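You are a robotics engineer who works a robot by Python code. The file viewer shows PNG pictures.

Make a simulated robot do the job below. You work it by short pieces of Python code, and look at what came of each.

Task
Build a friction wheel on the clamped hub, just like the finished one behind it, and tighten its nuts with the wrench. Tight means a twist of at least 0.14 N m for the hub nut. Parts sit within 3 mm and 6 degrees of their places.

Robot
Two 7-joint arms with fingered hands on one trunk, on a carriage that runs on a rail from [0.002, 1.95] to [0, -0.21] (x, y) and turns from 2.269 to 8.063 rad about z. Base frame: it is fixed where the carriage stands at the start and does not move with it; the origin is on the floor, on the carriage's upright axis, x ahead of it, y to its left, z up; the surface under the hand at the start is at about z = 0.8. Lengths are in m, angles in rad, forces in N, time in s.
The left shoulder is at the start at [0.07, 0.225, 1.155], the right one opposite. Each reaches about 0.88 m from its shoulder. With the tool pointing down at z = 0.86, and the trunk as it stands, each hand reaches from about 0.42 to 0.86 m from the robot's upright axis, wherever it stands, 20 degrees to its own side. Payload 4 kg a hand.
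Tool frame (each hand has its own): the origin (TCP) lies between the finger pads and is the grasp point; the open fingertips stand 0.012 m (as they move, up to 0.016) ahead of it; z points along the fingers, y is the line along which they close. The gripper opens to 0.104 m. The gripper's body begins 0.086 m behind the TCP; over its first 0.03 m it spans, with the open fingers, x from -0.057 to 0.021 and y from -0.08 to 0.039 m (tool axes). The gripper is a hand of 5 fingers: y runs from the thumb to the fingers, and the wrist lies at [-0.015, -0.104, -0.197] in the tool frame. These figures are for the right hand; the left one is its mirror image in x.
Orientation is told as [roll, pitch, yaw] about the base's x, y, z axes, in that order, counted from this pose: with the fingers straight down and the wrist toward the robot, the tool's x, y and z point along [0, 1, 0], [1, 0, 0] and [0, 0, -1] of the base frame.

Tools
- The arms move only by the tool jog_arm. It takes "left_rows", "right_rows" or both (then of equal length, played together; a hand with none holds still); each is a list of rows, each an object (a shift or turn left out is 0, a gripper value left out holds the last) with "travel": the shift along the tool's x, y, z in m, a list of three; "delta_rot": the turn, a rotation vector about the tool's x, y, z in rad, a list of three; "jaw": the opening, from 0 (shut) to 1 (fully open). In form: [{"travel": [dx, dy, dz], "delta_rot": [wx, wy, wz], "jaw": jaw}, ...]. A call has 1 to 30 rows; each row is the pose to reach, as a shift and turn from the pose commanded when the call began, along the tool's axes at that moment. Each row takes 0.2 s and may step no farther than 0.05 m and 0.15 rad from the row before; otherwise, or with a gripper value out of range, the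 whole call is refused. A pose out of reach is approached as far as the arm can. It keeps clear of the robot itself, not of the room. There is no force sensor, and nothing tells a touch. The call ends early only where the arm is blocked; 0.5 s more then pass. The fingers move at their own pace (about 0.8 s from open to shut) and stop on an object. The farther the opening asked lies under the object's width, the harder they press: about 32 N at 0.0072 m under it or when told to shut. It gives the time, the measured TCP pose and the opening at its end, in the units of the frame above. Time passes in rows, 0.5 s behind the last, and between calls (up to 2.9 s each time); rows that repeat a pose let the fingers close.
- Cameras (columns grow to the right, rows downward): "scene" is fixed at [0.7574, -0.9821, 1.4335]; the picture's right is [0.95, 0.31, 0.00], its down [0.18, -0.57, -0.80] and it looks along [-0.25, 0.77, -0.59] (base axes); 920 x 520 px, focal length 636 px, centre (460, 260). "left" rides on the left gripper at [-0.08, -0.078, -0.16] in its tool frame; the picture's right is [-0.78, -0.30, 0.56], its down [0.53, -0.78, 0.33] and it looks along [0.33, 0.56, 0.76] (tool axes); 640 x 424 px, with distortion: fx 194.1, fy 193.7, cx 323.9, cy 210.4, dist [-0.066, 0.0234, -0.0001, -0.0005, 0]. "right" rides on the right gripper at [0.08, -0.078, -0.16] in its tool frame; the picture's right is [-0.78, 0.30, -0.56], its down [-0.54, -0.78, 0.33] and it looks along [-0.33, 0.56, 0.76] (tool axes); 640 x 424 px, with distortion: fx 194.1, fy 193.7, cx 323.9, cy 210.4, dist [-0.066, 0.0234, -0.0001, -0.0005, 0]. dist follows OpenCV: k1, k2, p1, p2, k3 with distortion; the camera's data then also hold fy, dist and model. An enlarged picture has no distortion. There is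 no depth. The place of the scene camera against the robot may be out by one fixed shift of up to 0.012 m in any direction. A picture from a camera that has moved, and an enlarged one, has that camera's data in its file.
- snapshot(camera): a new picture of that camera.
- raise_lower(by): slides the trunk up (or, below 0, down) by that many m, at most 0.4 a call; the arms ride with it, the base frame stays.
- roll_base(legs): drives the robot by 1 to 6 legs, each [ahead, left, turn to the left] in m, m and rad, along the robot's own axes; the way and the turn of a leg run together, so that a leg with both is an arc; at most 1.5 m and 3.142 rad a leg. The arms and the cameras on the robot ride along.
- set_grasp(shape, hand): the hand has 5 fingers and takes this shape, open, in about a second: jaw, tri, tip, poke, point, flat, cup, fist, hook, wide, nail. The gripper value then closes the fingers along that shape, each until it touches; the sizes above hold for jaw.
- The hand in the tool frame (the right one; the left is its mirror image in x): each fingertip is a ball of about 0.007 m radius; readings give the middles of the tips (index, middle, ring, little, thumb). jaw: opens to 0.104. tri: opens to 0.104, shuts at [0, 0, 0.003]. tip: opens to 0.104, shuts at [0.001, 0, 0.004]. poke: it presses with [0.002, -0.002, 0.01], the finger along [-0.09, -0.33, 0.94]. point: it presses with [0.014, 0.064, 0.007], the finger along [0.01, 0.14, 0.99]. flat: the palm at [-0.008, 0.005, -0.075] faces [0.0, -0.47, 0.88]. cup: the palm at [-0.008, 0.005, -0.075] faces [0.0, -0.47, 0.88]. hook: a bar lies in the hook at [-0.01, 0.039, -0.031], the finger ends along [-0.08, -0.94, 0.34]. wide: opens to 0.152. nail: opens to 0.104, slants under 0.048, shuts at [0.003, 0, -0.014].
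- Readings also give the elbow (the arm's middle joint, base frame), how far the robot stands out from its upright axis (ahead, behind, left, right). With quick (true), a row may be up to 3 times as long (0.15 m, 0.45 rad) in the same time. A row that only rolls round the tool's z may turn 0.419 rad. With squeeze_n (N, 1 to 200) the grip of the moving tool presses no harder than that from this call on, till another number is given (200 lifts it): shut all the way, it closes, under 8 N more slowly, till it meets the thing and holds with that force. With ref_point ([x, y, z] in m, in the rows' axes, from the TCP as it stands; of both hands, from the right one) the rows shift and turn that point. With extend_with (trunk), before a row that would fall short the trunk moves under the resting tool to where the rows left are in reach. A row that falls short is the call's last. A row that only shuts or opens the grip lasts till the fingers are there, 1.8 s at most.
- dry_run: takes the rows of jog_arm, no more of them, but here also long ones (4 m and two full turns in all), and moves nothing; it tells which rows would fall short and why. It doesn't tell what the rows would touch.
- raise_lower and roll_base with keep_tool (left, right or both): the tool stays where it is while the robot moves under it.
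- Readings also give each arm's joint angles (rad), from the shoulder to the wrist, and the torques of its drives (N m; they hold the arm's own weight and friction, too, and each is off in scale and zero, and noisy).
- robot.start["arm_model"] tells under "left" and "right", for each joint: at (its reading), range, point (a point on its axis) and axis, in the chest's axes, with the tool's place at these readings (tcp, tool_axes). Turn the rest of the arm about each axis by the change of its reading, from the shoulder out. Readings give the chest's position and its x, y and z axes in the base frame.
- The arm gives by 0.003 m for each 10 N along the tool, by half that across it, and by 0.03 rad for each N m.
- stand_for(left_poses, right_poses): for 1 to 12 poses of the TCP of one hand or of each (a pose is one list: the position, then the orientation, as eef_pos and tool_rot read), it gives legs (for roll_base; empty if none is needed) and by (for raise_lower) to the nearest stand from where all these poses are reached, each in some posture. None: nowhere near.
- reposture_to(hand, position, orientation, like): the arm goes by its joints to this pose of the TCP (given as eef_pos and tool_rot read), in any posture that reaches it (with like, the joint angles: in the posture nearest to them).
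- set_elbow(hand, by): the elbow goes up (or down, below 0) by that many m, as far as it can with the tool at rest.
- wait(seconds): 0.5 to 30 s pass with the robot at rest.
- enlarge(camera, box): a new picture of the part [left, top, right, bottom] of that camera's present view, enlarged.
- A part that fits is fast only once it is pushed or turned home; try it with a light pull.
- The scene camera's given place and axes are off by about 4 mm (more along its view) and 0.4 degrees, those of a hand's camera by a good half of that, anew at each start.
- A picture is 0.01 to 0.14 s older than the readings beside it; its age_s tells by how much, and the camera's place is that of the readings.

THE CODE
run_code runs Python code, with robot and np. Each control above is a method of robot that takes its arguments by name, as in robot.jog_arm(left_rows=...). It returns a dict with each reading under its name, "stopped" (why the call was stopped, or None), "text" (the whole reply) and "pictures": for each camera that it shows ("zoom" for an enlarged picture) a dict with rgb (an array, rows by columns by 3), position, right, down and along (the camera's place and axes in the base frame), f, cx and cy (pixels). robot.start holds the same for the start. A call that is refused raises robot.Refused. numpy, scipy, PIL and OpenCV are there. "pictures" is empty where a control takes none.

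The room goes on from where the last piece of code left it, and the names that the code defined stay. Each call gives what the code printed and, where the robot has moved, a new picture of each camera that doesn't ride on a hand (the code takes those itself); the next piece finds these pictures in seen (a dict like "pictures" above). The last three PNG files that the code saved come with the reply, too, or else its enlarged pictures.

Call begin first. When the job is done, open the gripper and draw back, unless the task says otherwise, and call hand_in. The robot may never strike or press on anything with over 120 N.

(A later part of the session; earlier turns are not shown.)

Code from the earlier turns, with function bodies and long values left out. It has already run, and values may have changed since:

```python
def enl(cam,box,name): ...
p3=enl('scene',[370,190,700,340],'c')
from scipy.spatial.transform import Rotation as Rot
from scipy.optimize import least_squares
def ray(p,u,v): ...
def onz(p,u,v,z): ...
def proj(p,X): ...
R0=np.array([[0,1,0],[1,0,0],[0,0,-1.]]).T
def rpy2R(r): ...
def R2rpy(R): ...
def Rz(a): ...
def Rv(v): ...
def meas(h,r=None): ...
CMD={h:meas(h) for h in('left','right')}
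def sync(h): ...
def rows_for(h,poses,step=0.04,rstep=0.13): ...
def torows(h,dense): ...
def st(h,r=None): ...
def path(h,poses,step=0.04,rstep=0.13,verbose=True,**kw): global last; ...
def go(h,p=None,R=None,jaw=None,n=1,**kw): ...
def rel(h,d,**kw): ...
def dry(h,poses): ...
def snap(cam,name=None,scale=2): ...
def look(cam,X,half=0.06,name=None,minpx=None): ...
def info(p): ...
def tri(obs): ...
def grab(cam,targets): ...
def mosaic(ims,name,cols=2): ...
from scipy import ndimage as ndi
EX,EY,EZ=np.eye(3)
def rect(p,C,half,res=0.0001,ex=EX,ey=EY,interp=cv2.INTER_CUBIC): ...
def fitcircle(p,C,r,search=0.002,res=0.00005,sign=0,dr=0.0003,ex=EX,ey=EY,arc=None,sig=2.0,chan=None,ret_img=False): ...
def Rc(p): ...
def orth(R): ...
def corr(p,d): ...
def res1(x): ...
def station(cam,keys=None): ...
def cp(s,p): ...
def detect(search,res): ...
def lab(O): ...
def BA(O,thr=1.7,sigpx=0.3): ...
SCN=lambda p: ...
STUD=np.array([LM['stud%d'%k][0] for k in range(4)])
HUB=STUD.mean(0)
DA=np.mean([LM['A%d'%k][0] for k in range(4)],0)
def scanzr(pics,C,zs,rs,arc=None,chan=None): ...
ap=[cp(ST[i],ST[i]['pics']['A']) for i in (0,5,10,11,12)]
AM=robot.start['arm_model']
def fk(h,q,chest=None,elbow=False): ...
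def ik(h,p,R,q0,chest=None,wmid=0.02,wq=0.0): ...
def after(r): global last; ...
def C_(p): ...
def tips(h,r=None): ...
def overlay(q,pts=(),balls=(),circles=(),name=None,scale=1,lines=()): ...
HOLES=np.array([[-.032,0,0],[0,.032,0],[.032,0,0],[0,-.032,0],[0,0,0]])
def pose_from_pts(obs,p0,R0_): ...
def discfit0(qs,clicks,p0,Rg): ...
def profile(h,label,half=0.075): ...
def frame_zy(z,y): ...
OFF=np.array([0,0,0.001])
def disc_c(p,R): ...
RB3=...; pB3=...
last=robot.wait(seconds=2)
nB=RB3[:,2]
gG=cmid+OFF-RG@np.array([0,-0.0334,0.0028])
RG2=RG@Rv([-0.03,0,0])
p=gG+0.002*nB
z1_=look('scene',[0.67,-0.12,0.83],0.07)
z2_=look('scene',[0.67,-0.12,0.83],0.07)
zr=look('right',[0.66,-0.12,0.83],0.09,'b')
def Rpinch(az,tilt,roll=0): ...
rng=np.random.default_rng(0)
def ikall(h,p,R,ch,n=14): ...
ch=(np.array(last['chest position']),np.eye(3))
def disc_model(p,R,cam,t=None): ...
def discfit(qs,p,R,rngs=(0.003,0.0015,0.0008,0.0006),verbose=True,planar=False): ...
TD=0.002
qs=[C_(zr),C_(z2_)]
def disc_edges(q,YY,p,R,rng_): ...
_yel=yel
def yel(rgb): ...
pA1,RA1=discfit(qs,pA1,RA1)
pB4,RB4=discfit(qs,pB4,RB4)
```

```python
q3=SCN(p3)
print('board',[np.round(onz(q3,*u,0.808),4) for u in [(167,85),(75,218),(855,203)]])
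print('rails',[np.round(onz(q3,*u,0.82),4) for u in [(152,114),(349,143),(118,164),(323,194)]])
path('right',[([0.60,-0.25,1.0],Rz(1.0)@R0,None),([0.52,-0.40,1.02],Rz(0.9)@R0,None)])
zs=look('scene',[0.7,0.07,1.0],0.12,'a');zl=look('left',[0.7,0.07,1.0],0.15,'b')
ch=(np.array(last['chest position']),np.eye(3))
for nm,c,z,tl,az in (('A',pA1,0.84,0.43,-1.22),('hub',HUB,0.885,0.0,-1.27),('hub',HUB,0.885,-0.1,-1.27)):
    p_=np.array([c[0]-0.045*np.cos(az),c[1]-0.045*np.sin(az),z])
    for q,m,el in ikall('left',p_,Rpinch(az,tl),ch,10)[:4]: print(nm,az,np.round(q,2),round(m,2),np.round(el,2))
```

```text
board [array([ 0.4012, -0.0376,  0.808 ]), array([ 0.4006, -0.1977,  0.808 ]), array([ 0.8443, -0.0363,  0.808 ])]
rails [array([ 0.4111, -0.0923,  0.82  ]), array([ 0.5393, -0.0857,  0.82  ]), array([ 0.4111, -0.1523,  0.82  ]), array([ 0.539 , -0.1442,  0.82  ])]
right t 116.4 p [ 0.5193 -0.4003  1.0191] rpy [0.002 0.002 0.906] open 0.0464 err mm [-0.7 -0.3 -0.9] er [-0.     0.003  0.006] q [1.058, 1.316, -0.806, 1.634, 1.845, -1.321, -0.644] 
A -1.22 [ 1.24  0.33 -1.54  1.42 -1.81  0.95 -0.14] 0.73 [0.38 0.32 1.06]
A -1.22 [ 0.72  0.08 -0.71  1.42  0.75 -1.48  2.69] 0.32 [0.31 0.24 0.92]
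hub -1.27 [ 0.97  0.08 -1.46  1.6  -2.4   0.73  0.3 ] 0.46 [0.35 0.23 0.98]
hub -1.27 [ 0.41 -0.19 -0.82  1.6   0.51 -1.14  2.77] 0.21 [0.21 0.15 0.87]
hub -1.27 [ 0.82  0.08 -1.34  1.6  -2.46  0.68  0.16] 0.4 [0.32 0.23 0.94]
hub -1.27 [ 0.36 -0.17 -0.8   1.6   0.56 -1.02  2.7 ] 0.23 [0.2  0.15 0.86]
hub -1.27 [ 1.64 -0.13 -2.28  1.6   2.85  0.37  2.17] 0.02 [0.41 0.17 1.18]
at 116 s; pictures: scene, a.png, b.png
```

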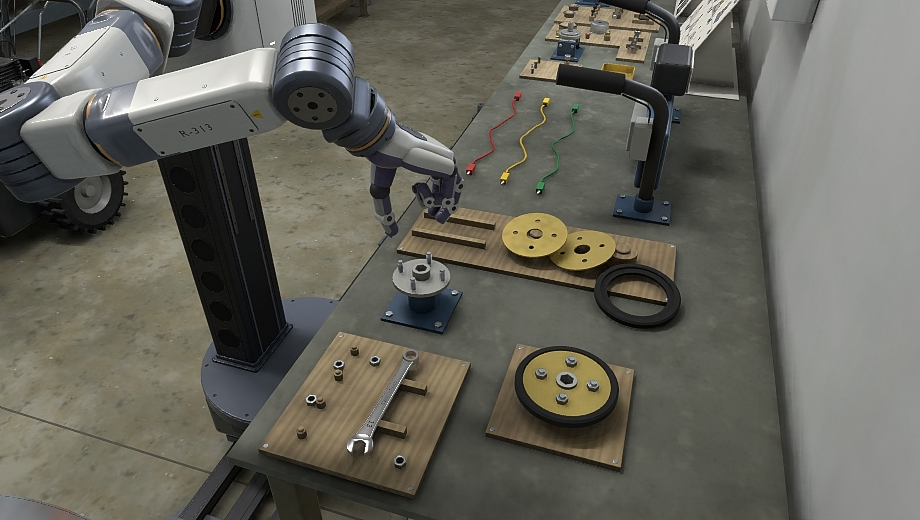

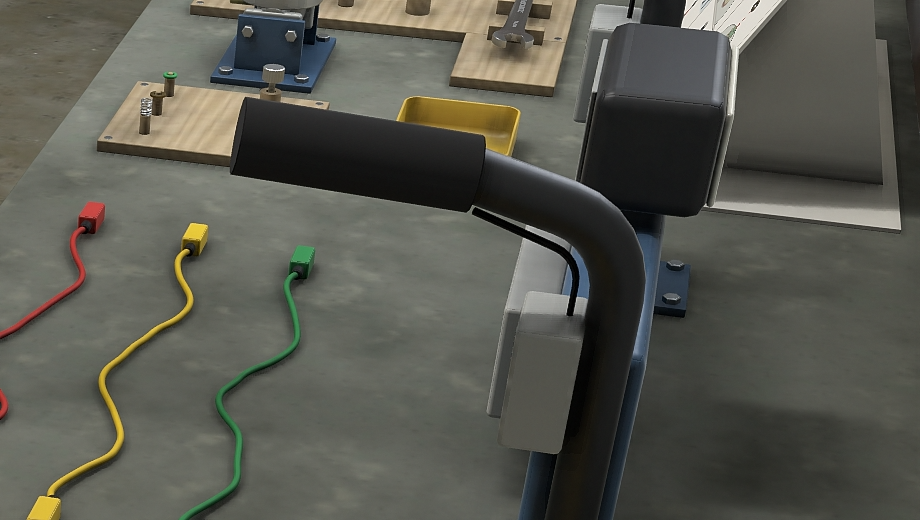

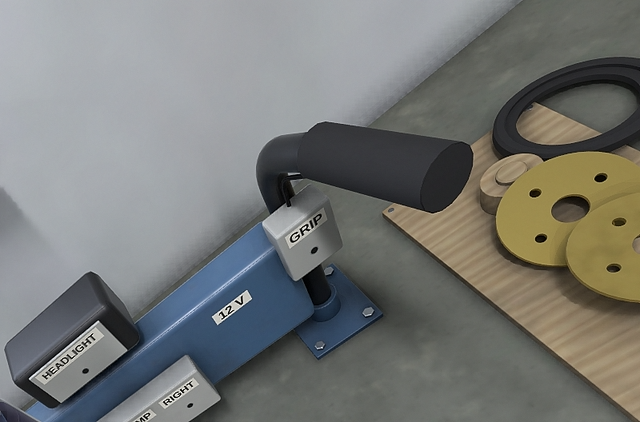

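```python
HE,e=tri([(C_(zs),239,136),(C_(zl),446,177)]);print('handle end',HE,e)
def ondisc(p,R,az,r):
    """point of the disc's mid-plane, at radius r, on the side from which fingers with azimuth az come"""
    n=R[:,2];d=-np.array([np.cos(az),np.sin(az),0.]);d[2]=-(n[:2]@d[:2])/n[2];d/=np.linalg.norm(d)
    return p-0.001*n+r*d
for azd in (-70,-60,-50):
    az=np.radians(azd);Rp=Rpinch(az,np.radians(25));c=ondisc(pA1,RA1,az,0.044)
    tcp=c-Rp@np.array([0,0,0.0035])
    print(azd,'pinch',c,'cam',tcp+Rp@[-0.08,-0.078,-0.16],'wrist',tcp+Rp@[0.015,-0.104,-0.197],'pip',tcp+Rp@[0.009,0.0414,-0.03],'ringpip',tcp+Rp@[0.036,0.035,-0.04])
```

```text
handle end [0.6051 0.0322 1.0511] [0.15 0.15]
-70 pinch [ 0.6011 -0.0821  0.842 ] cam [0.6369 0.0535 0.9818] wrist [0.5399 0.0422 1.021 ] pip [ 0.5763 -0.0402  0.8186] ringpip [ 0.5487 -0.0435  0.8287]
-60 pinch [ 0.5941 -0.0852  0.8409] cam [0.6058 0.0546 0.9807] wrist [0.5123 0.0266 1.0199] pip [ 0.5624 -0.0482  0.8175] ringpip [ 0.5358 -0.0562  0.8276]
-50 pinch [ 0.5878 -0.0895  0.8396] cam [0.575  0.0502 0.9794] wrist [0.4878 0.0064 1.0186] pip [ 0.5502 -0.0586  0.8163] ringpip [ 0.5254 -0.0711  0.8263]
at 116 s; pictures: none, as the robot has not moved
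```

```python
AZ=np.radians(-57);RP=Rpinch(AZ,np.radians(25))
cP=ondisc(pA1,RA1,AZ,0.044)
qP,e,m=ik('left',cP,RP,np.array([1.24,0.33,-1.54,1.42,-1.81,0.95,-0.14]),ch);print(qP,e,m)
P1=np.array([0.47,0.03,1.08])
q1,e,m=ik('left',P1,RP,qP,ch);print(q1,e,m,fk('left',q1,ch,True))
def jpath(h,qa,qb,n=9):
    for s in np.linspace(0,1,n):
        q=np.array(qa)*(1-s)+np.array(qb)*s;P,R=fk(h,q)
        print(round(s,2),'tcp',np.round(P,3),'cam',np.round(P+R@[0.08 if h=='right' else -0.08,-0.078,-0.16],3),'el',np.round(fk(h,q,None,True),2))
jpath('left',last['left_joint angles'],q1)
qH,e,m=ik('left',HUB+[-0.022,0.038,0.005],Rpinch(np.radians(-60),-0.1),qP,ch);print(qH,e,m,fk('left',qH,ch,True))
```

```text
[ 1.2621  0.3115 -1.6074  1.5219 -1.9983  0.9563  0.2942] 7.006249309953509e-05 0.7129492764899896
[ 1.7805  0.7701 -1.501   2.1917 -1.5381  1.2168  0.4724] 0.00011623013950147232 0.3215414411897224 [0.3225 0.4477 1.2256]
0.0 tcp [0.45 0.25 1.15] cam [0.372 0.17  1.31 ] el [0.21 0.53 1.22]
0.12 tcp [0.531 0.207 1.208] cam [0.377 0.149 1.312] el [0.23 0.52 1.23]
0.25 tcp [0.565 0.151 1.28 ] cam [0.372 0.132 1.3  ] el [0.24 0.51 1.23]
0.38 tcp [0.548 0.085 1.335] cam [0.368 0.122 1.272] el [0.26 0.5  1.23]
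0.5 tcp [0.498 0.018 1.345] cam [0.374 0.122 1.236] el [0.27 0.49 1.23]
0.62 tcp [ 0.444 -0.03   1.302] cam [0.394 0.132 1.204] el [0.29 0.48 1.23]
0.75 tcp [ 0.414 -0.045  1.221] cam [0.425 0.147 1.189] el [0.3  0.47 1.23]
0.88 tcp [ 0.425 -0.023  1.136] cam [0.456 0.161 1.194] el [0.31 0.46 1.23]
1.0 tcp [0.47 0.03 1.08] cam [0.476 0.168 1.218] el [0.32 0.45 1.23]
[ 0.7301  0.0174 -1.3468  1.656  -2.8623  0.8389  0.5299] 0.024008406625402715 8.716627419858014e-11 [0.3007 0.2118 0.92  ]
at 116 s; pictures: none, as the robot has not moved
```

```python
for by in (0,-0.1,-0.2):
  for cz in (1.17,1.27,1.37):
    chx=(np.array([0,by,cz]),np.eye(3));s=''
    for tl in (0.05,-0.2):
        q,e,m=ik('left',HUB+[-0.022,0.038,0.005],Rpinch(np.radians(-60),tl),np.array([1.0,0.3,-1.4,1.6,-2.2,0.7,0.2]),chx,wmid=0.05)
        s+=' | %s e%.3f m%.2f el%s'%(np.round(q,2),e,m,np.round(fk('left',q,chx,True),2))
    q,e,m=ik('left',cP,RP,qP,chx)
    print(by,cz,s,'pick e%.3f m%.2f'%(e,m))
```

```text
0 1.17  | [ 1.07  0.   -1.61  1.65 -2.67  0.89  0.83] e0.002 m0.19 el[0.37 0.21 1.01] | [ 0.25 -0.17 -0.88  1.64 -2.86  0.81 -0.19] e0.049 m0.00 el[0.16 0.15 0.85] pick e0.000 m0.71
0 1.27  | [ 0.75 -0.01 -1.5   1.44 -2.84  0.75  0.6 ] e0.003 m0.03 el[0.3  0.2  1.02] | [ 0.2  -0.16 -0.9   1.39 -2.83  0.53 -0.28] e0.004 m0.04 el[0.15 0.16 0.95] pick e0.000 m0.65
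0 1.37  | [ 0.39 -0.14 -1.13  1.12 -2.86  0.55  0.03] e0.021 m0.00 el[0.2  0.16 1.06] | [ 0.22 -0.21 -0.88  1.   -2.4   0.23 -0.76] e0.004 m0.19 el[0.15 0.14 1.05] pick e0.000 m0.54
-0.1 1.17  | [ 0.86  0.28 -1.39  1.92 -2.66  0.97  0.57] e0.002 m0.20 el[0.32 0.2  0.96] | [ 0.25  0.12 -0.87  1.89 -2.74  0.83 -0.11] e0.002 m0.12 el[0.17 0.15 0.84] pick e0.000 m0.85
-0.1 1.27  | [ 0.48  0.21 -1.18  1.71 -2.77  0.83  0.2 ] e0.002 m0.09 el[0.23 0.18 0.97] | [ 0.1   0.05 -0.77  1.64 -2.6   0.61 -0.48] e0.002 m0.26 el[0.12 0.13 0.93] pick e0.000 m0.80
-0.1 1.37  | [ 0.25  0.09 -0.97  1.41 -2.73  0.62 -0.2 ] e0.003 m0.13 el[0.16 0.14 1.04] | [ 0.15  0.05 -0.85  1.29 -2.25  0.31 -0.82] e0.002 m0.45 el[0.13 0.13 1.04] pick e0.000 m0.79
-0.2 1.17  | [ 0.59  0.52 -1.09  2.1  -2.54  0.99  0.24] e0.002 m0.32 el[0.25 0.18 0.92] | [ 0.13  0.31 -0.67  2.06 -2.49  0.86 -0.32] e0.002 m0.38 el[0.13 0.12 0.85] pick e0.000 m0.80
-0.2 1.27  | [ 0.26  0.39 -0.89  1.89 -2.59  0.86 -0.14] e0.002 m0.27 el[0.16 0.14 0.96] | [ 0.03  0.28 -0.66  1.8  -2.34  0.63 -0.63] e0.001 m0.52 el[0.1  0.11 0.94] pick e0.000 m0.93
-0.2 1.37  | [ 0.13  0.28 -0.81  1.59 -2.51  0.65 -0.45] e0.002 m0.35 el[0.13 0.1  1.04] | [ 0.16  0.34 -0.92  1.45 -1.95  0.27 -0.93] e0.001 m0.74 el[0.14 0.12 1.05] pick e0.000 m0.96
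at 116 s; pictures: none, as the robot has not moved
```

```python
after(robot.raise_lower(by=0.10))
after(robot.roll_base(legs=[[0,-0.19,0]]));print(last['robot x, y, heading'],last['chest position']);st('left');st('right')
ch=(np.array(last['chest position']),np.array(last['chest axes']).T)
qP,e,m=ik('left',cP,RP,qP,ch);print(qP,e,m)
P1=np.array([0.47,-0.10,1.10])
q1,e,m=ik('left',P1,RP,qP,ch);print(q1,e,m)
jpath('left',last['left_joint angles'],q1)
```

```text
[-0.0031, -0.1915, 0.003] [-0.0006, -0.1901, 1.272]
left t 120.4 p [0.4493 0.0612 1.2498] rpy [ 0.    -0.002  0.002] open 0.0106 err mm [0. 0. 0.] er [0. 0. 0.] q [1.881, 1.164, -1.276, 2.225, 1.456, -1.639, 1.038] 
right t 120.4 p [ 0.5204 -0.589   1.1199] rpy [0.    0.002 0.904] open 0.0464 err mm [0. 0. 0.] er [0. 0. 0.] q [1.058, 1.316, -0.812, 1.634, 1.845, -1.316, -0.646] 
[ 0.9493  0.6977 -1.427   1.5248 -1.9521  0.8112 -0.1808] 6.916367313772834e-05 0.9102222505420141
[ 1.4798  0.9771 -1.4452  2.2676 -1.725   1.1759  0.3164] 0.0001772640050857543 0.24565554831533198
0.0 tcp [0.449 0.06  1.25 ] cam [ 0.371 -0.02   1.41 ] el [0.21 0.34 1.32]
0.12 tcp [0.531 0.03  1.295] cam [ 0.379 -0.033  1.399] el [0.22 0.34 1.32]
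0.25 tcp [ 0.571 -0.012  1.354] cam [ 0.379 -0.042  1.374] el [0.23 0.33 1.31]
0.38 tcp [ 0.563 -0.068  1.399] cam [ 0.38  -0.044  1.336] el [0.24 0.33 1.3 ]
0.5 tcp [ 0.523 -0.128  1.401] cam [ 0.389 -0.036  1.292] el [0.25 0.32 1.3 ]
0.62 tcp [ 0.474 -0.173  1.353] cam [ 0.409 -0.018  1.254] el [0.26 0.32 1.29]
0.75 tcp [ 0.442 -0.187  1.266] cam [0.436 0.004 1.231] el [0.26 0.31 1.28]
0.88 tcp [ 0.441 -0.161  1.171] cam [0.46  0.025 1.227] el [0.27 0.31 1.27]
1.0 tcp [ 0.47 -0.1   1.1 ] cam [0.476 0.038 1.238] el [0.28 0.31 1.26]
at 120 s; pictures: scene
```

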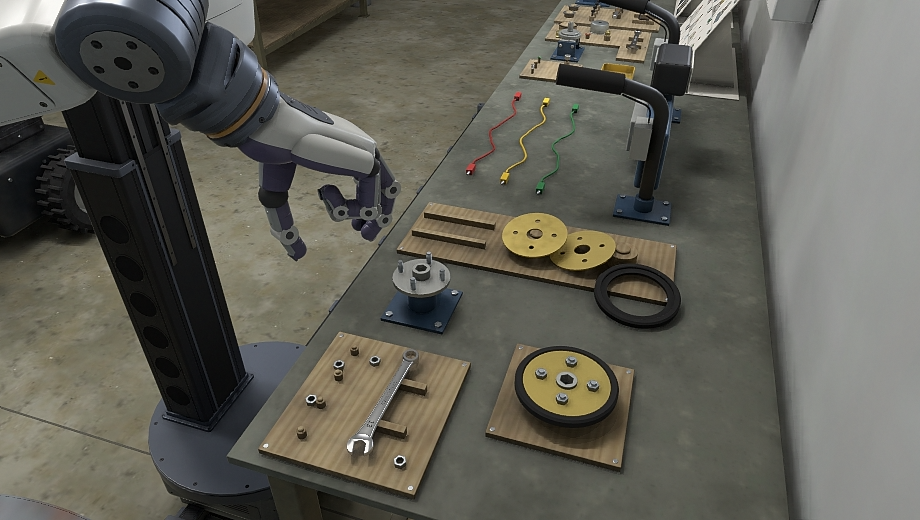

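```python
after(robot.reposture_to(hand='left',position=[float(x) for x in P1],orientation=[float(x) for x in R2rpy(RP)],like=[float(x) for x in q1]));st('left')
def ptcp(c,R): return c+OFF-R@np.array([0,0,0.0035])
cP=ondisc(pA1,RA1,AZ,0.043);cPre=ondisc(pA1,RA1,AZ,0.075)
print(dry('left',[([0.52,-0.10,0.92],RP,None),(ptcp(cPre,RP)+[0,0,0.01],RP,None),(ptcp(cP,RP),RP,None)]))
path('left',[([0.51,-0.10,0.92],RP,0.14),([0.54,-0.07,0.875],RP,0.14,3)])
zl=look('left',cP,0.08,'a');zs=look('scene',[0.56,-0.06,0.87],0.1,'b')
```

```text
left t 125.2 p [ 0.4701 -0.1     1.1003] rpy [0.    1.134 2.147] open 0.0106 err mm [0. 0. 0.] er [0. 0. 0.] q [1.48, 0.979, -1.443, 2.269, -1.721, 1.176, 0.316] 
every row is in reach
left fingertips at the last pose, as now bent (base frame): [[0.597, -0.078, 0.829], [0.582, -0.088, 0.829], [0.544, -0.059, 0.872], [0.532, -0.06, 0.876], [0.596, -0.092, 0.855]]
left t 127.2 p [ 0.5406 -0.0707  0.874 ] rpy [0.006 1.137 2.152] open 0.0123 err mm [ 0.6 -0.7 -1. ] er [-0.004  0.001 -0.   ] q [1.091, 0.862, -1.623, 1.794, -1.988, 0.754, 0.016]
at 127 s; pictures: scene, a.png, b.png
```

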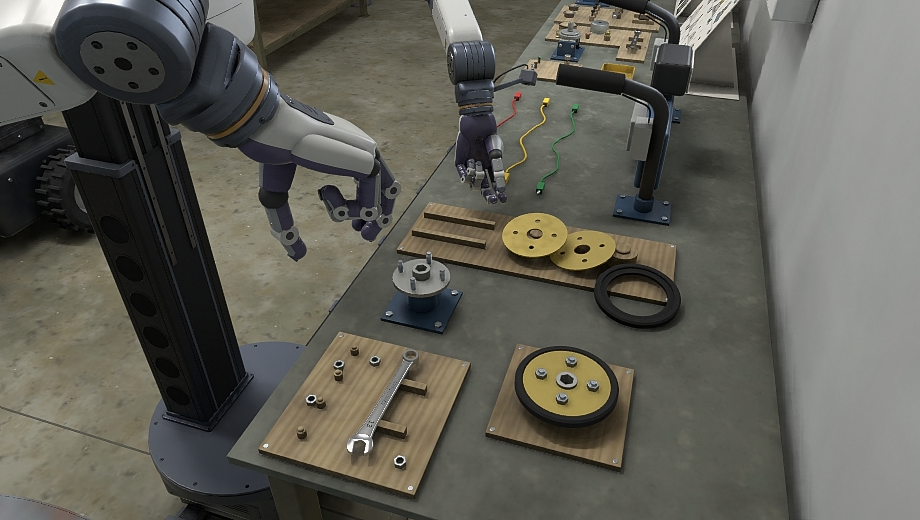

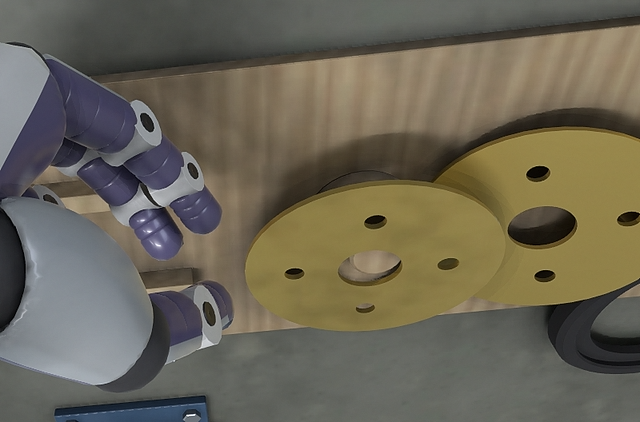

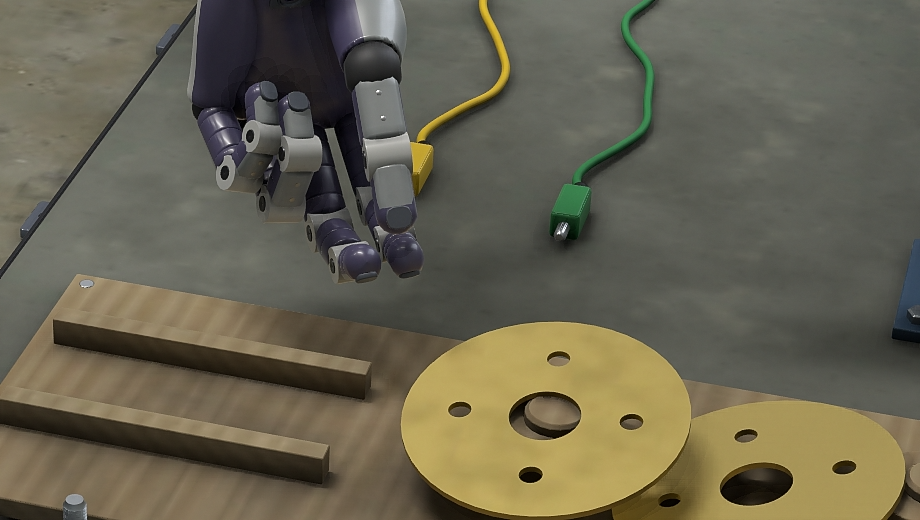

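```python
def show(h,X,circles=(),half=0.05,sel=(0,1,4),extra=None):
    T=tips(h)-OFF;out=[]
    for cam,nm,sc,hf in ((h,'a',2,half*1.2),('scene','b',1,half))+(((extra,'c',2,half),) if extra else ()):
        z=C_(look(cam,X,hf));out.append(z)
        overlay(z,balls=[(T[i],0.008 if i==4 else 0.007) for i in sel],circles=circles,name=nm,scale=sc)
    return out
cPre=ondisc(pA1,RA1,AZ,0.070)
path('left',[(ptcp(cPre,RP)+[0,0,0.015],RP,None,4),(ptcp(cPre,RP),RP,None,4)])
print((tips('left')-OFF-pA1)@RA1)
zz=show('left',(cP+pA1)/2,disc_c(pA1,RA1))
discfit(zz[:1],pA1,RA1);discfit(zz[1:],pA1,RA1);print(pA1)
```

```text
left t 129.3 p [ 0.575  -0.062   0.8448] rpy [0.004 1.135 2.151] open 0.0123 err mm [-1.3 -0.  -0.6] er [-0.001  0.001  0.001] q [1.066, 0.787, -1.616, 1.599, -1.885, 0.705, -0.145] 
[[-0.0331  0.0685 -0.0163]
 [-0.0471  0.0594 -0.0127]
 [-0.0797  0.0968  0.0285]
 [-0.0918  0.0975  0.0339]
 [-0.0318  0.0574  0.0122]]
disc [ 0.6174 -0.1239  0.8372] rv [ 0.1565 -0.0877  0.0509] n [69] med px 0.11
disc [ 0.6158 -0.1225  0.8368] rv [ 0.1645 -0.0889  0.0548] n [262] med px 0.14
[ 0.6159 -0.1233  0.8374]
at 129 s; pictures: scene, a.png, b.png
```

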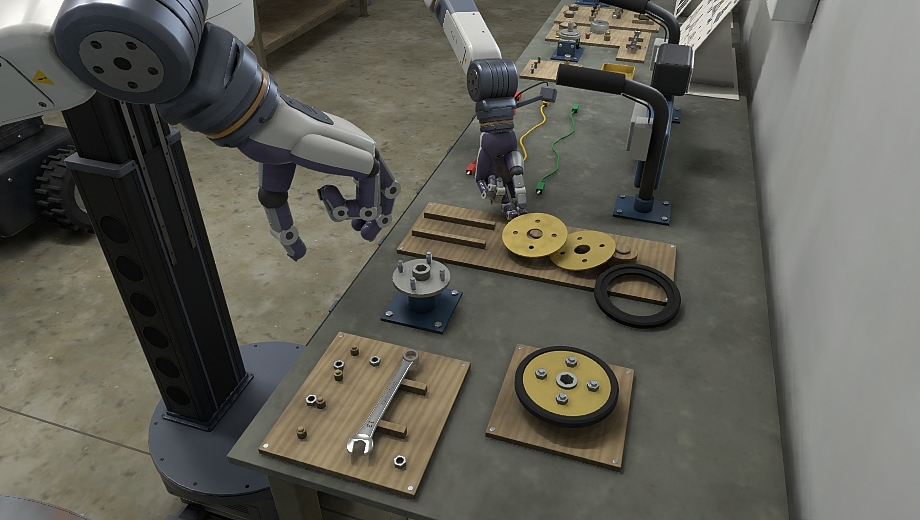

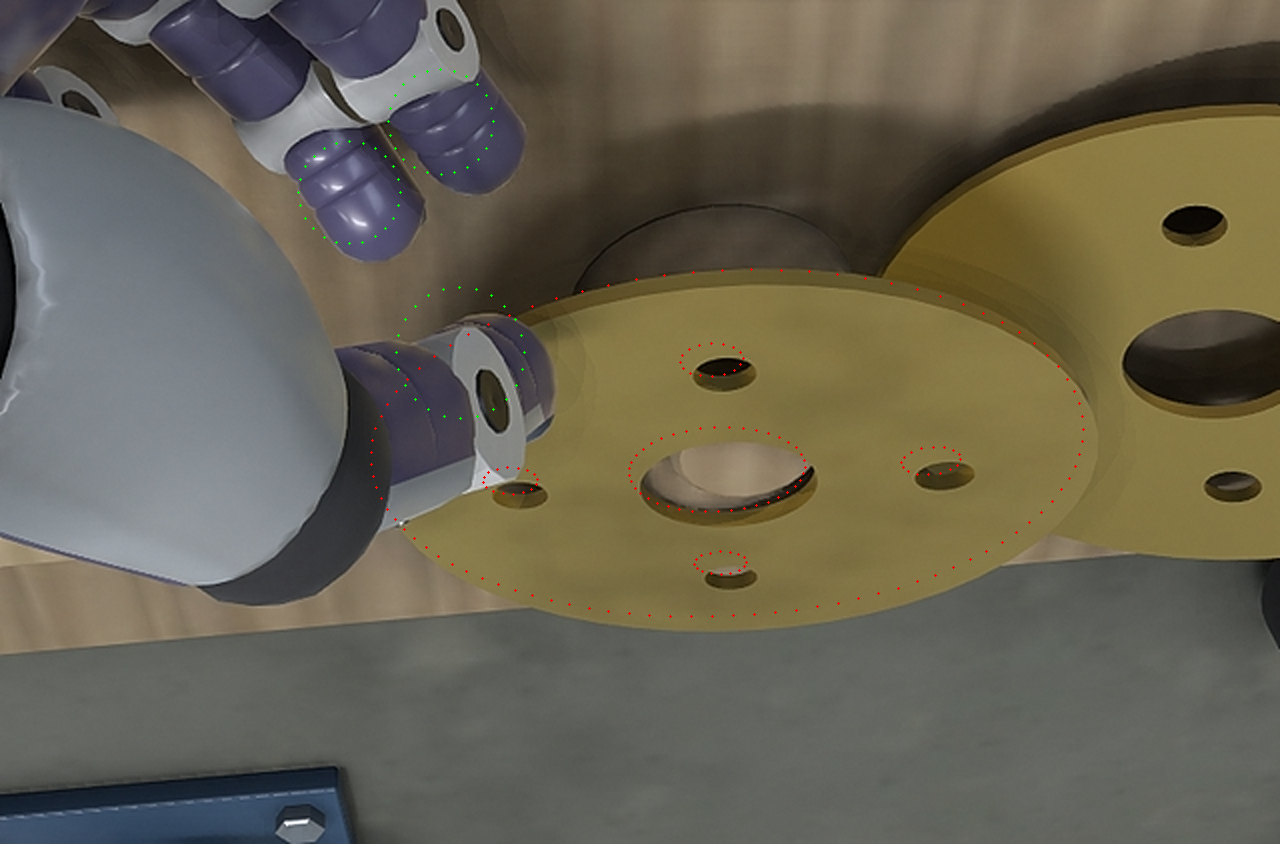

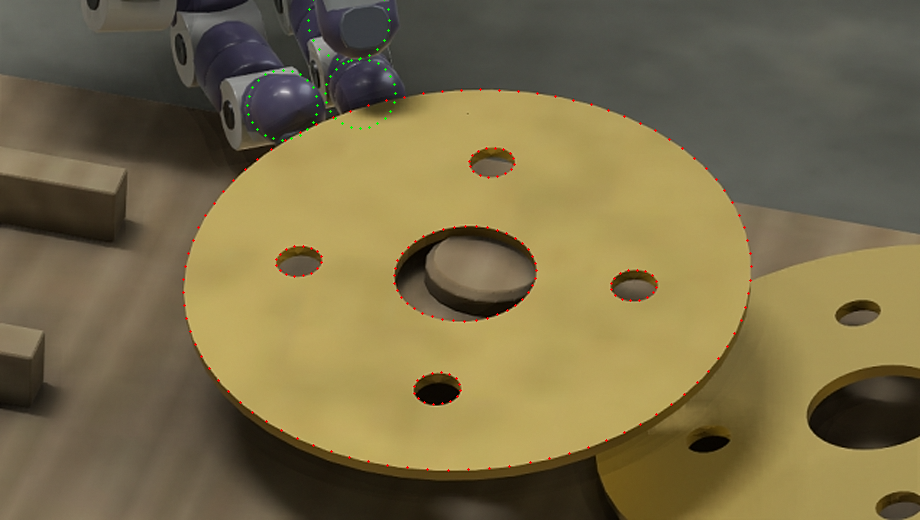

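```python
RP2=Rpinch(AZ,np.radians(25),0.12)
path('left',[(ptcp(cPre,RP2)+[0,0,0.002],RP2,None,2),(ptcp(cP,RP2)+[0,0,0.002],RP2,None,6)])
print((tips('left')-OFF-pA1)@RA1)
z0=look('scene',(cP+pA1)/2,0.05)
path('left',[(ptcp(cP,RP2)+[0,0,0.001],RP2,0.07,2),(ptcp(cP,RP2)+[0,0,0.001],RP2,0.0,1),(ptcp(cP,RP2)+[0,0,0.001],RP2,0.0,3)],squeeze_n=6)
print((tips('left')-OFF-pA1)@RA1,last['left_fingertips'])
z1_=look('scene',(cP+pA1)/2,0.05);mosaic([z0,z1_],'a',1)
zl=look('left',(cP+pA1)/2,0.06,'b')
pA2,RA2=discfit([C_(z1_)],pA1,RA1)
```

```text
left t 131.3 p [ 0.5913 -0.0844  0.8456] rpy [-0.259  1.122  1.86 ] open 0.0123 err mm [0.3 0.1 0.7] er [-0.002 -0.004 -0.002] q [1.082, 0.719, -1.639, 1.581, -2.046, 0.702, -0.075] 
[[-0.016   0.0461 -0.0124]
 [-0.0307  0.0375 -0.0108]
 [-0.066   0.0743  0.0286]
 [-0.0786  0.0753  0.0327]
 [-0.0183  0.0336  0.0155]]
left t 133.5 p [ 0.592  -0.0842  0.8449] rpy [-0.259  1.122  1.86 ] open 0.0001 err mm [1.  0.3 1. ] er [-0.002 -0.004 -0.002] q [1.08, 0.719, -1.639, 1.576, -2.044, 0.698, -0.079] 
[[-0.0122  0.0425 -0.0043]
 [-0.0288  0.0351 -0.0045]
 [-0.0683  0.0798  0.0304]
 [-0.0801  0.0782  0.033 ]
 [-0.0188  0.0365  0.0088]] [[-0.0091, 0.0046, 0.0046], [0.009, 0.0059, 0.004], [0.0254, -0.0074, -0.0618], [0.0368, -0.0081, -0.0662], [0.0001, -0.0081, 0.0026]]
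disc [ 0.6166 -0.1224  0.837 ] rv [ 0.1829 -0.0601  0.0893] n [256] med px 0.14
at 134 s; pictures: scene, a.png, b.png
```

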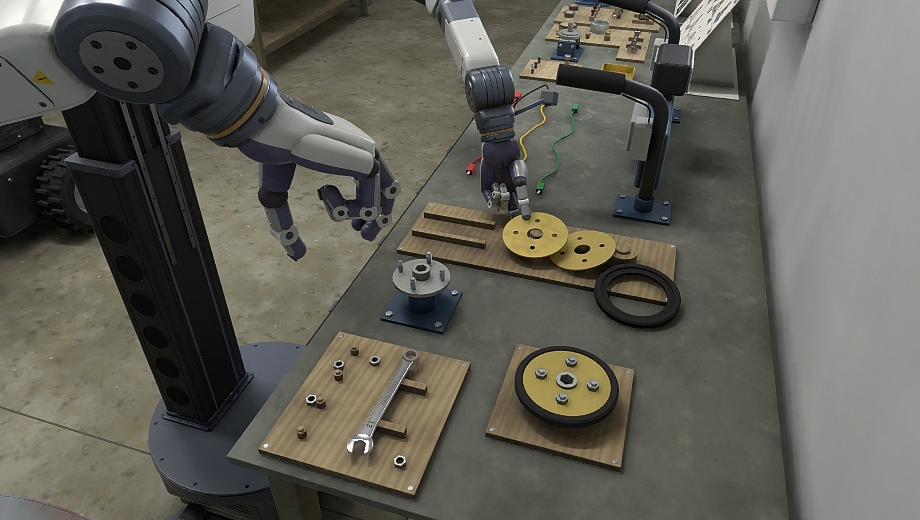

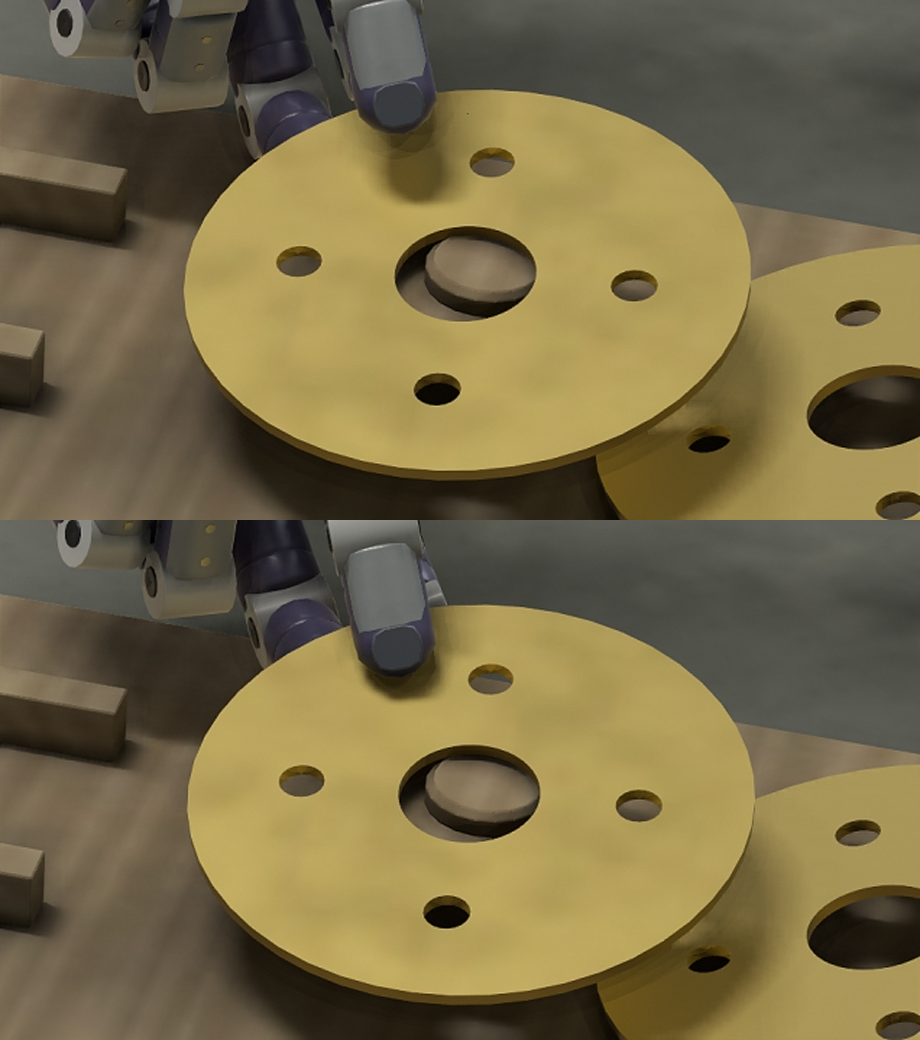

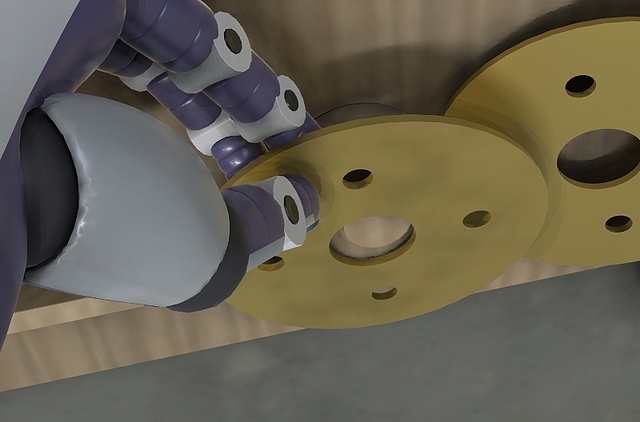

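```python
c0=cP+[0,0,0.001]
RP3=Rpinch(AZ,np.radians(12),0.12)
path('left',[(ptcp(c0,RP3)+[0,0,0.002],RP3,None,5)],squeeze_n=12)
print(last['left_fingertips'])
z0=look('scene',(cP+pA1)/2,0.06);pA2,RA2=discfit([C_(z0)],pA2,RA2)
path('left',[(ptcp(c0,RP3)+[0,0,0.010],RP3,None,5)],squeeze_n=25)
print(last['left_fingertips'])
z1_=look('scene',(cP+pA1)/2,0.06);mosaic([z0,z1_],'a',1)
zl=look('left',(cP+pA1)/2,0.06,'b')
```

```text
left t 134.9 p [ 0.5911 -0.0848  0.8455] rpy [-0.504  1.329  1.629] open 0.0001 err mm [ 0.3 -0.5  0.3] er [ 0.001  0.002 -0.001] q [0.977, 0.778, -1.602, 1.571, -2.047, 0.421, -0.147] 
[[-0.0097, 0.004, 0.0044], [0.009, 0.004, 0.0047], [0.0245, -0.0048, -0.0656], [0.037, -0.0059, -0.0703], [0.0001, -0.0081, 0.0026]]
disc [ 0.6165 -0.1218  0.8377] rv [0.2146 0.0035 0.1115] n [257] med px 0.12
left t 136.2 p [ 0.592  -0.0846  0.8517] rpy [-0.504  1.329  1.629] open 0.0001 err mm [ 1.2 -0.3 -1.5] er [ 0.001  0.002 -0.001] q [0.986, 0.784, -1.597, 1.587, -2.049, 0.435, -0.14] 
[[-0.0102, 0.003, 0.0042], [0.0095, 0.0041, 0.0031], [0.0252, -0.0047, -0.0663], [0.037, -0.0059, -0.0703], [0.0006, -0.0077, 0.003]]
at 136 s; pictures: scene, a.png, b.png
```

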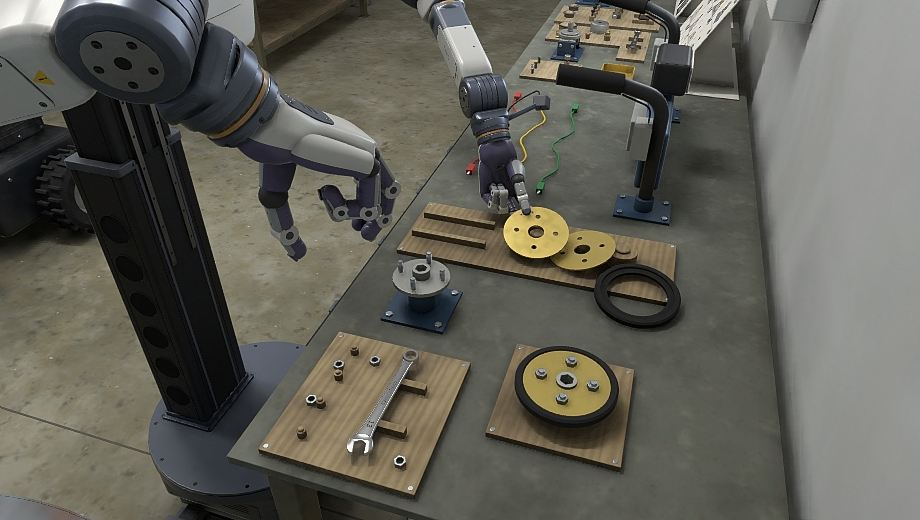

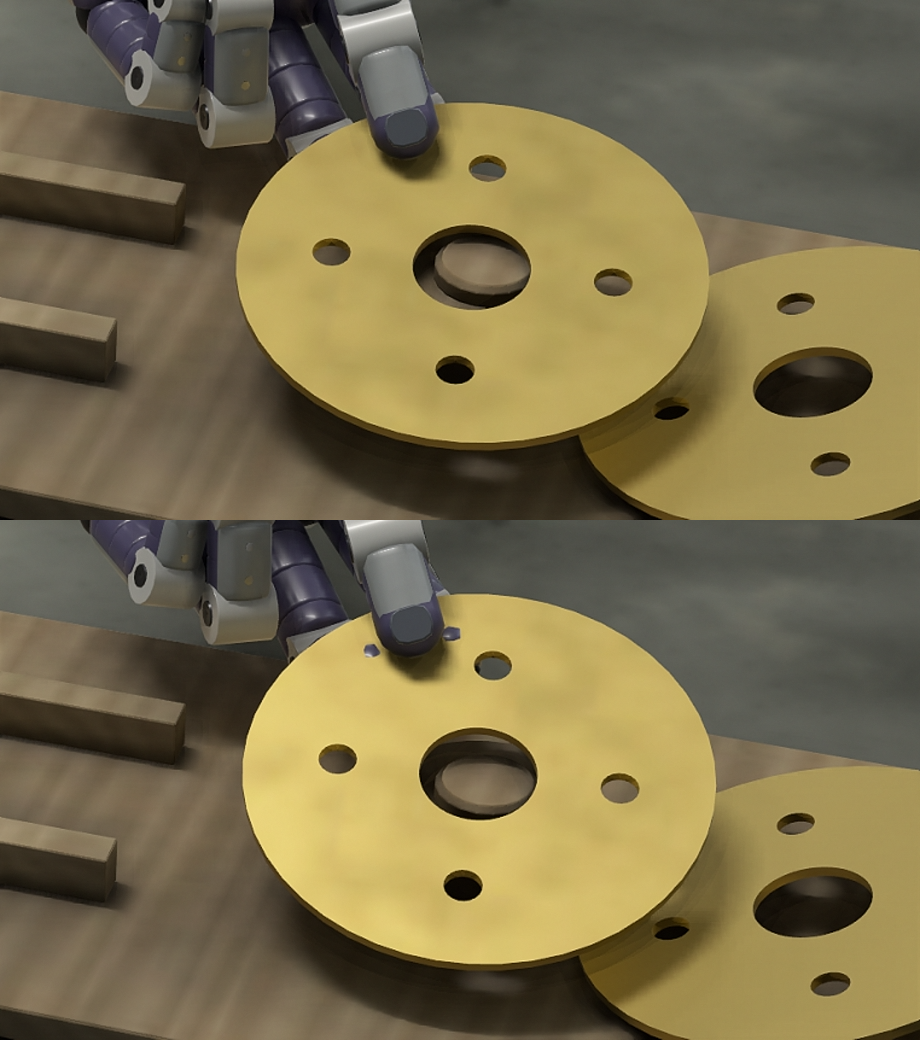

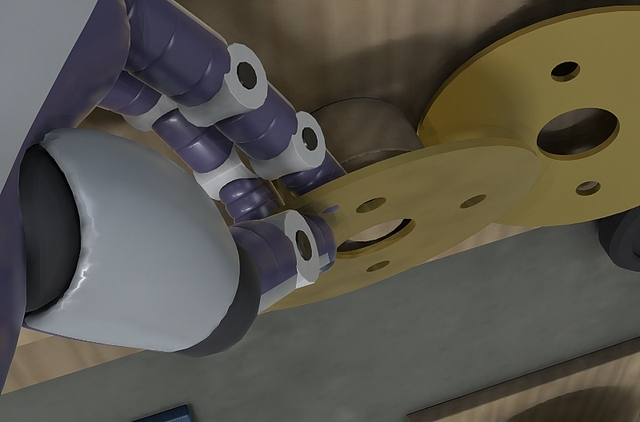

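```python
def inhand(h,p,R):
    t,Rt=meas(h);c=Rt.T@(p+OFF-t);n=Rt.T@R[:,2]
    print('  in hand: centre',c*1000,'droop deg %.1f roll deg %.1f'%(np.degrees(np.arctan2(n[2],-n[1])),np.degrees(np.arctan2(n[0],-n[1]))),'hole az %.1f'%(np.degrees(np.arctan2((Rt.T@R[:,0])[0],(Rt.T@R[:,0])[2]))))
    return c,Rt.T@R
def track(q,p,R,**kw): return discfit([q],p,R,rngs=(0.008,0.005,0.003,0.0015,0.0008,0.0006),**kw)
pA2,RA2=track(C_(z1_),pA2,RA2);inhand('left',pA2,RA2)
RP4=Rpinch(AZ,np.radians(0),0.06)
path('left',[(ptcp(c0,RP4)+[0,0,0.013],RP4,None,5)])
print(last['left_fingertips'])
z1_=look('scene',(cP+pA1)/2,0.06,'a');pA2,RA2=track(C_(z1_),pA2,RA2);inhand('left',pA2,RA2)
zl=look('left',(cP+pA1)/2,0.06,'b')
```

```text
disc [ 0.6174 -0.1204  0.8407] rv [0.3131 0.0177 0.1252] n [258] med px 0.13
  in hand: centre [-1.8152  0.8546 44.9691] droop deg 4.1 roll deg 1.0 hole az -64.9
left t 137.8 p [ 0.5901 -0.0842  0.8542] rpy [-1.541  1.514  0.601] open 0.0001 err mm [-0.7  0.1 -1.2] er [-0.     0.004 -0.005] q [0.988, 0.798, -1.7, 1.515, -1.395, 0.124, -0.728] 
[[-0.0102, 0.003, 0.0042], [0.0095, 0.0041, 0.0031], [0.0252, -0.0047, -0.0663], [0.037, -0.0059, -0.0703], [0.0006, -0.0077, 0.003]]
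disc [ 0.6182 -0.121   0.8515] rv [ 0.1235 -0.0223  0.1378] n [258] med px 0.11
  in hand: centre [-3.6851  1.8056 46.1245] droop deg 5.5 roll deg 1.3 hole az -65.1
at 138 s; pictures: scene, a.png, b.png
```

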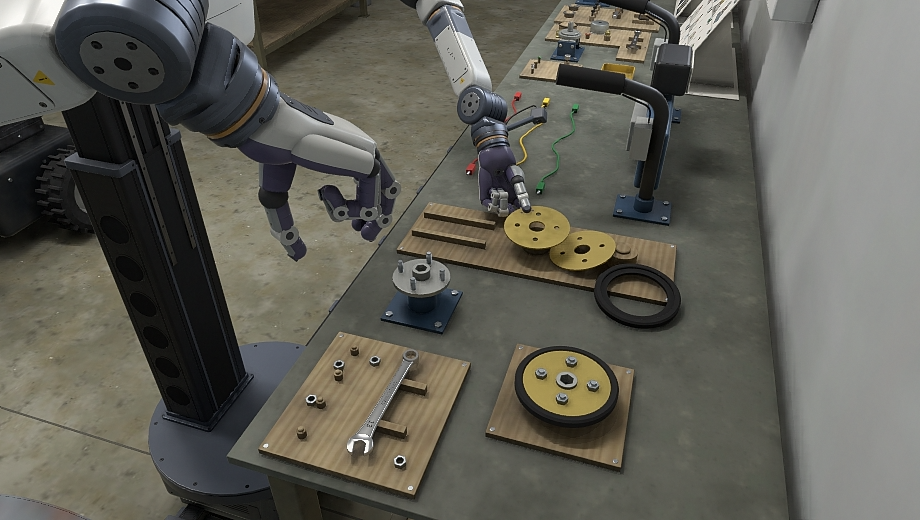

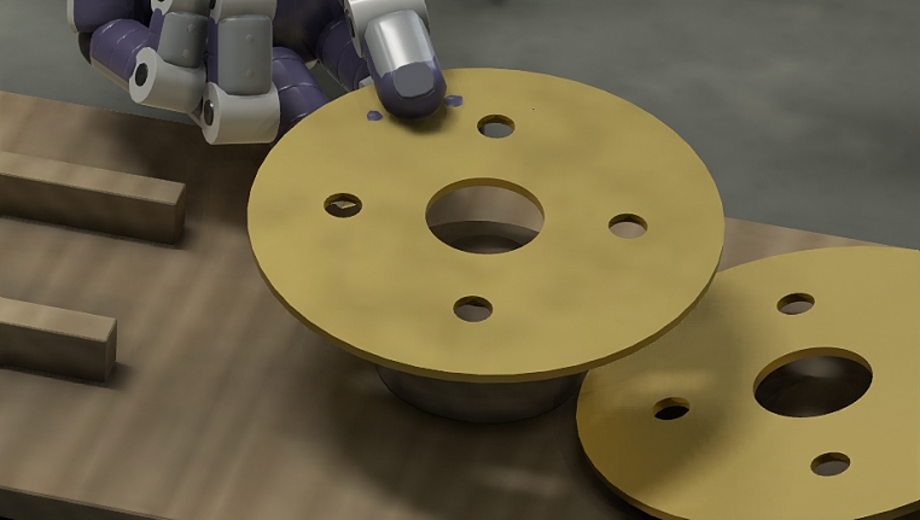

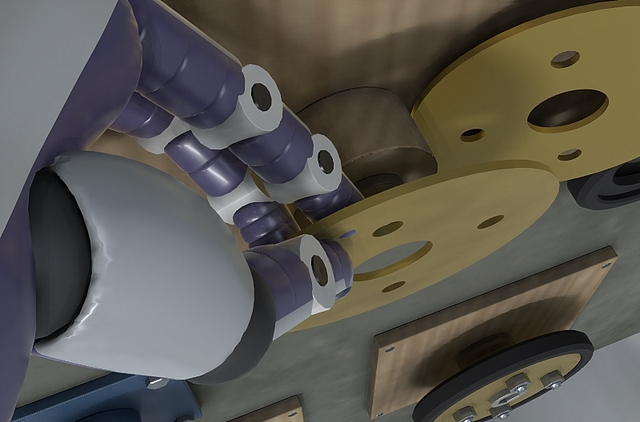

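```python
def rigid(h,p,R,p2,R2):
    """hand pose that takes a held thing from (p,R) to (p2,R2), counted from the commanded pose"""
    t,Rt=CMD[h];D=R2@R.T;return p2+D@(t-p),D@Rt
ANG0=np.arctan2(*(STUD[2]-STUD[0])[[1,0]]);print(ANG0)
RH=Rz(ANG0)
t1,R1=rigid('left',pA2,RA2,pA2+[-0.01,-0.01,0.03],Rz(0.138))
t2,R2=rigid('left',pA2,RA2,np.array([HUB[0]+0.03,HUB[1]+0.06,0.90]),RH)
t3,R3=rigid('left',pA2,RA2,np.array([HUB[0],HUB[1],0.893]),RH)
print(dry('left',[(t1,R1,None),(t2,R2,None),(t3,R3,None)]))
ok=path('left',[(t1,R1,None,4),(t2,R2,None,8),(t3,R3,None,5)])
zs=look('scene',HUB+[0,0,0.005],0.06,'a')
pA3,RA3=track(C_(zs),np.array([HUB[0],HUB[1],0.893]),RH);inhand('left',pA3,RA3)
zl=look('left',HUB,0.07,'b');zr=look('right',HUB,0.07,'c')
```

```text
-0.0018572968488176954
every row is in reach
left fingertips at the last pose, as now bent (base frame): [[0.477, -0.271, 0.889], [0.459, -0.278, 0.889], [0.415, -0.222, 0.891], [0.403, -0.223, 0.892], [0.467, -0.273, 0.9]]
left t 141.6 p [ 0.4661 -0.2709  0.8923] rpy [ 2.925  1.475 -1.345] open 0.0001 err mm [-0.2 -0.  -0.4] er [0.003 0.002 0.003] q [1.351, 0.393, -2.3, 1.824, -0.641, -0.469, -1.082] 
disc [ 0.4845 -0.3121  0.8912] rv [-0.0178  0.1389 -0.0485] n [256] med px 0.11
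  in hand: centre [ 0.9916  4.3823 44.9129] droop deg 8.0 roll deg -6.5 hole az -62.6
at 142 s; pictures: scene, a.png, b.png, c.png
```

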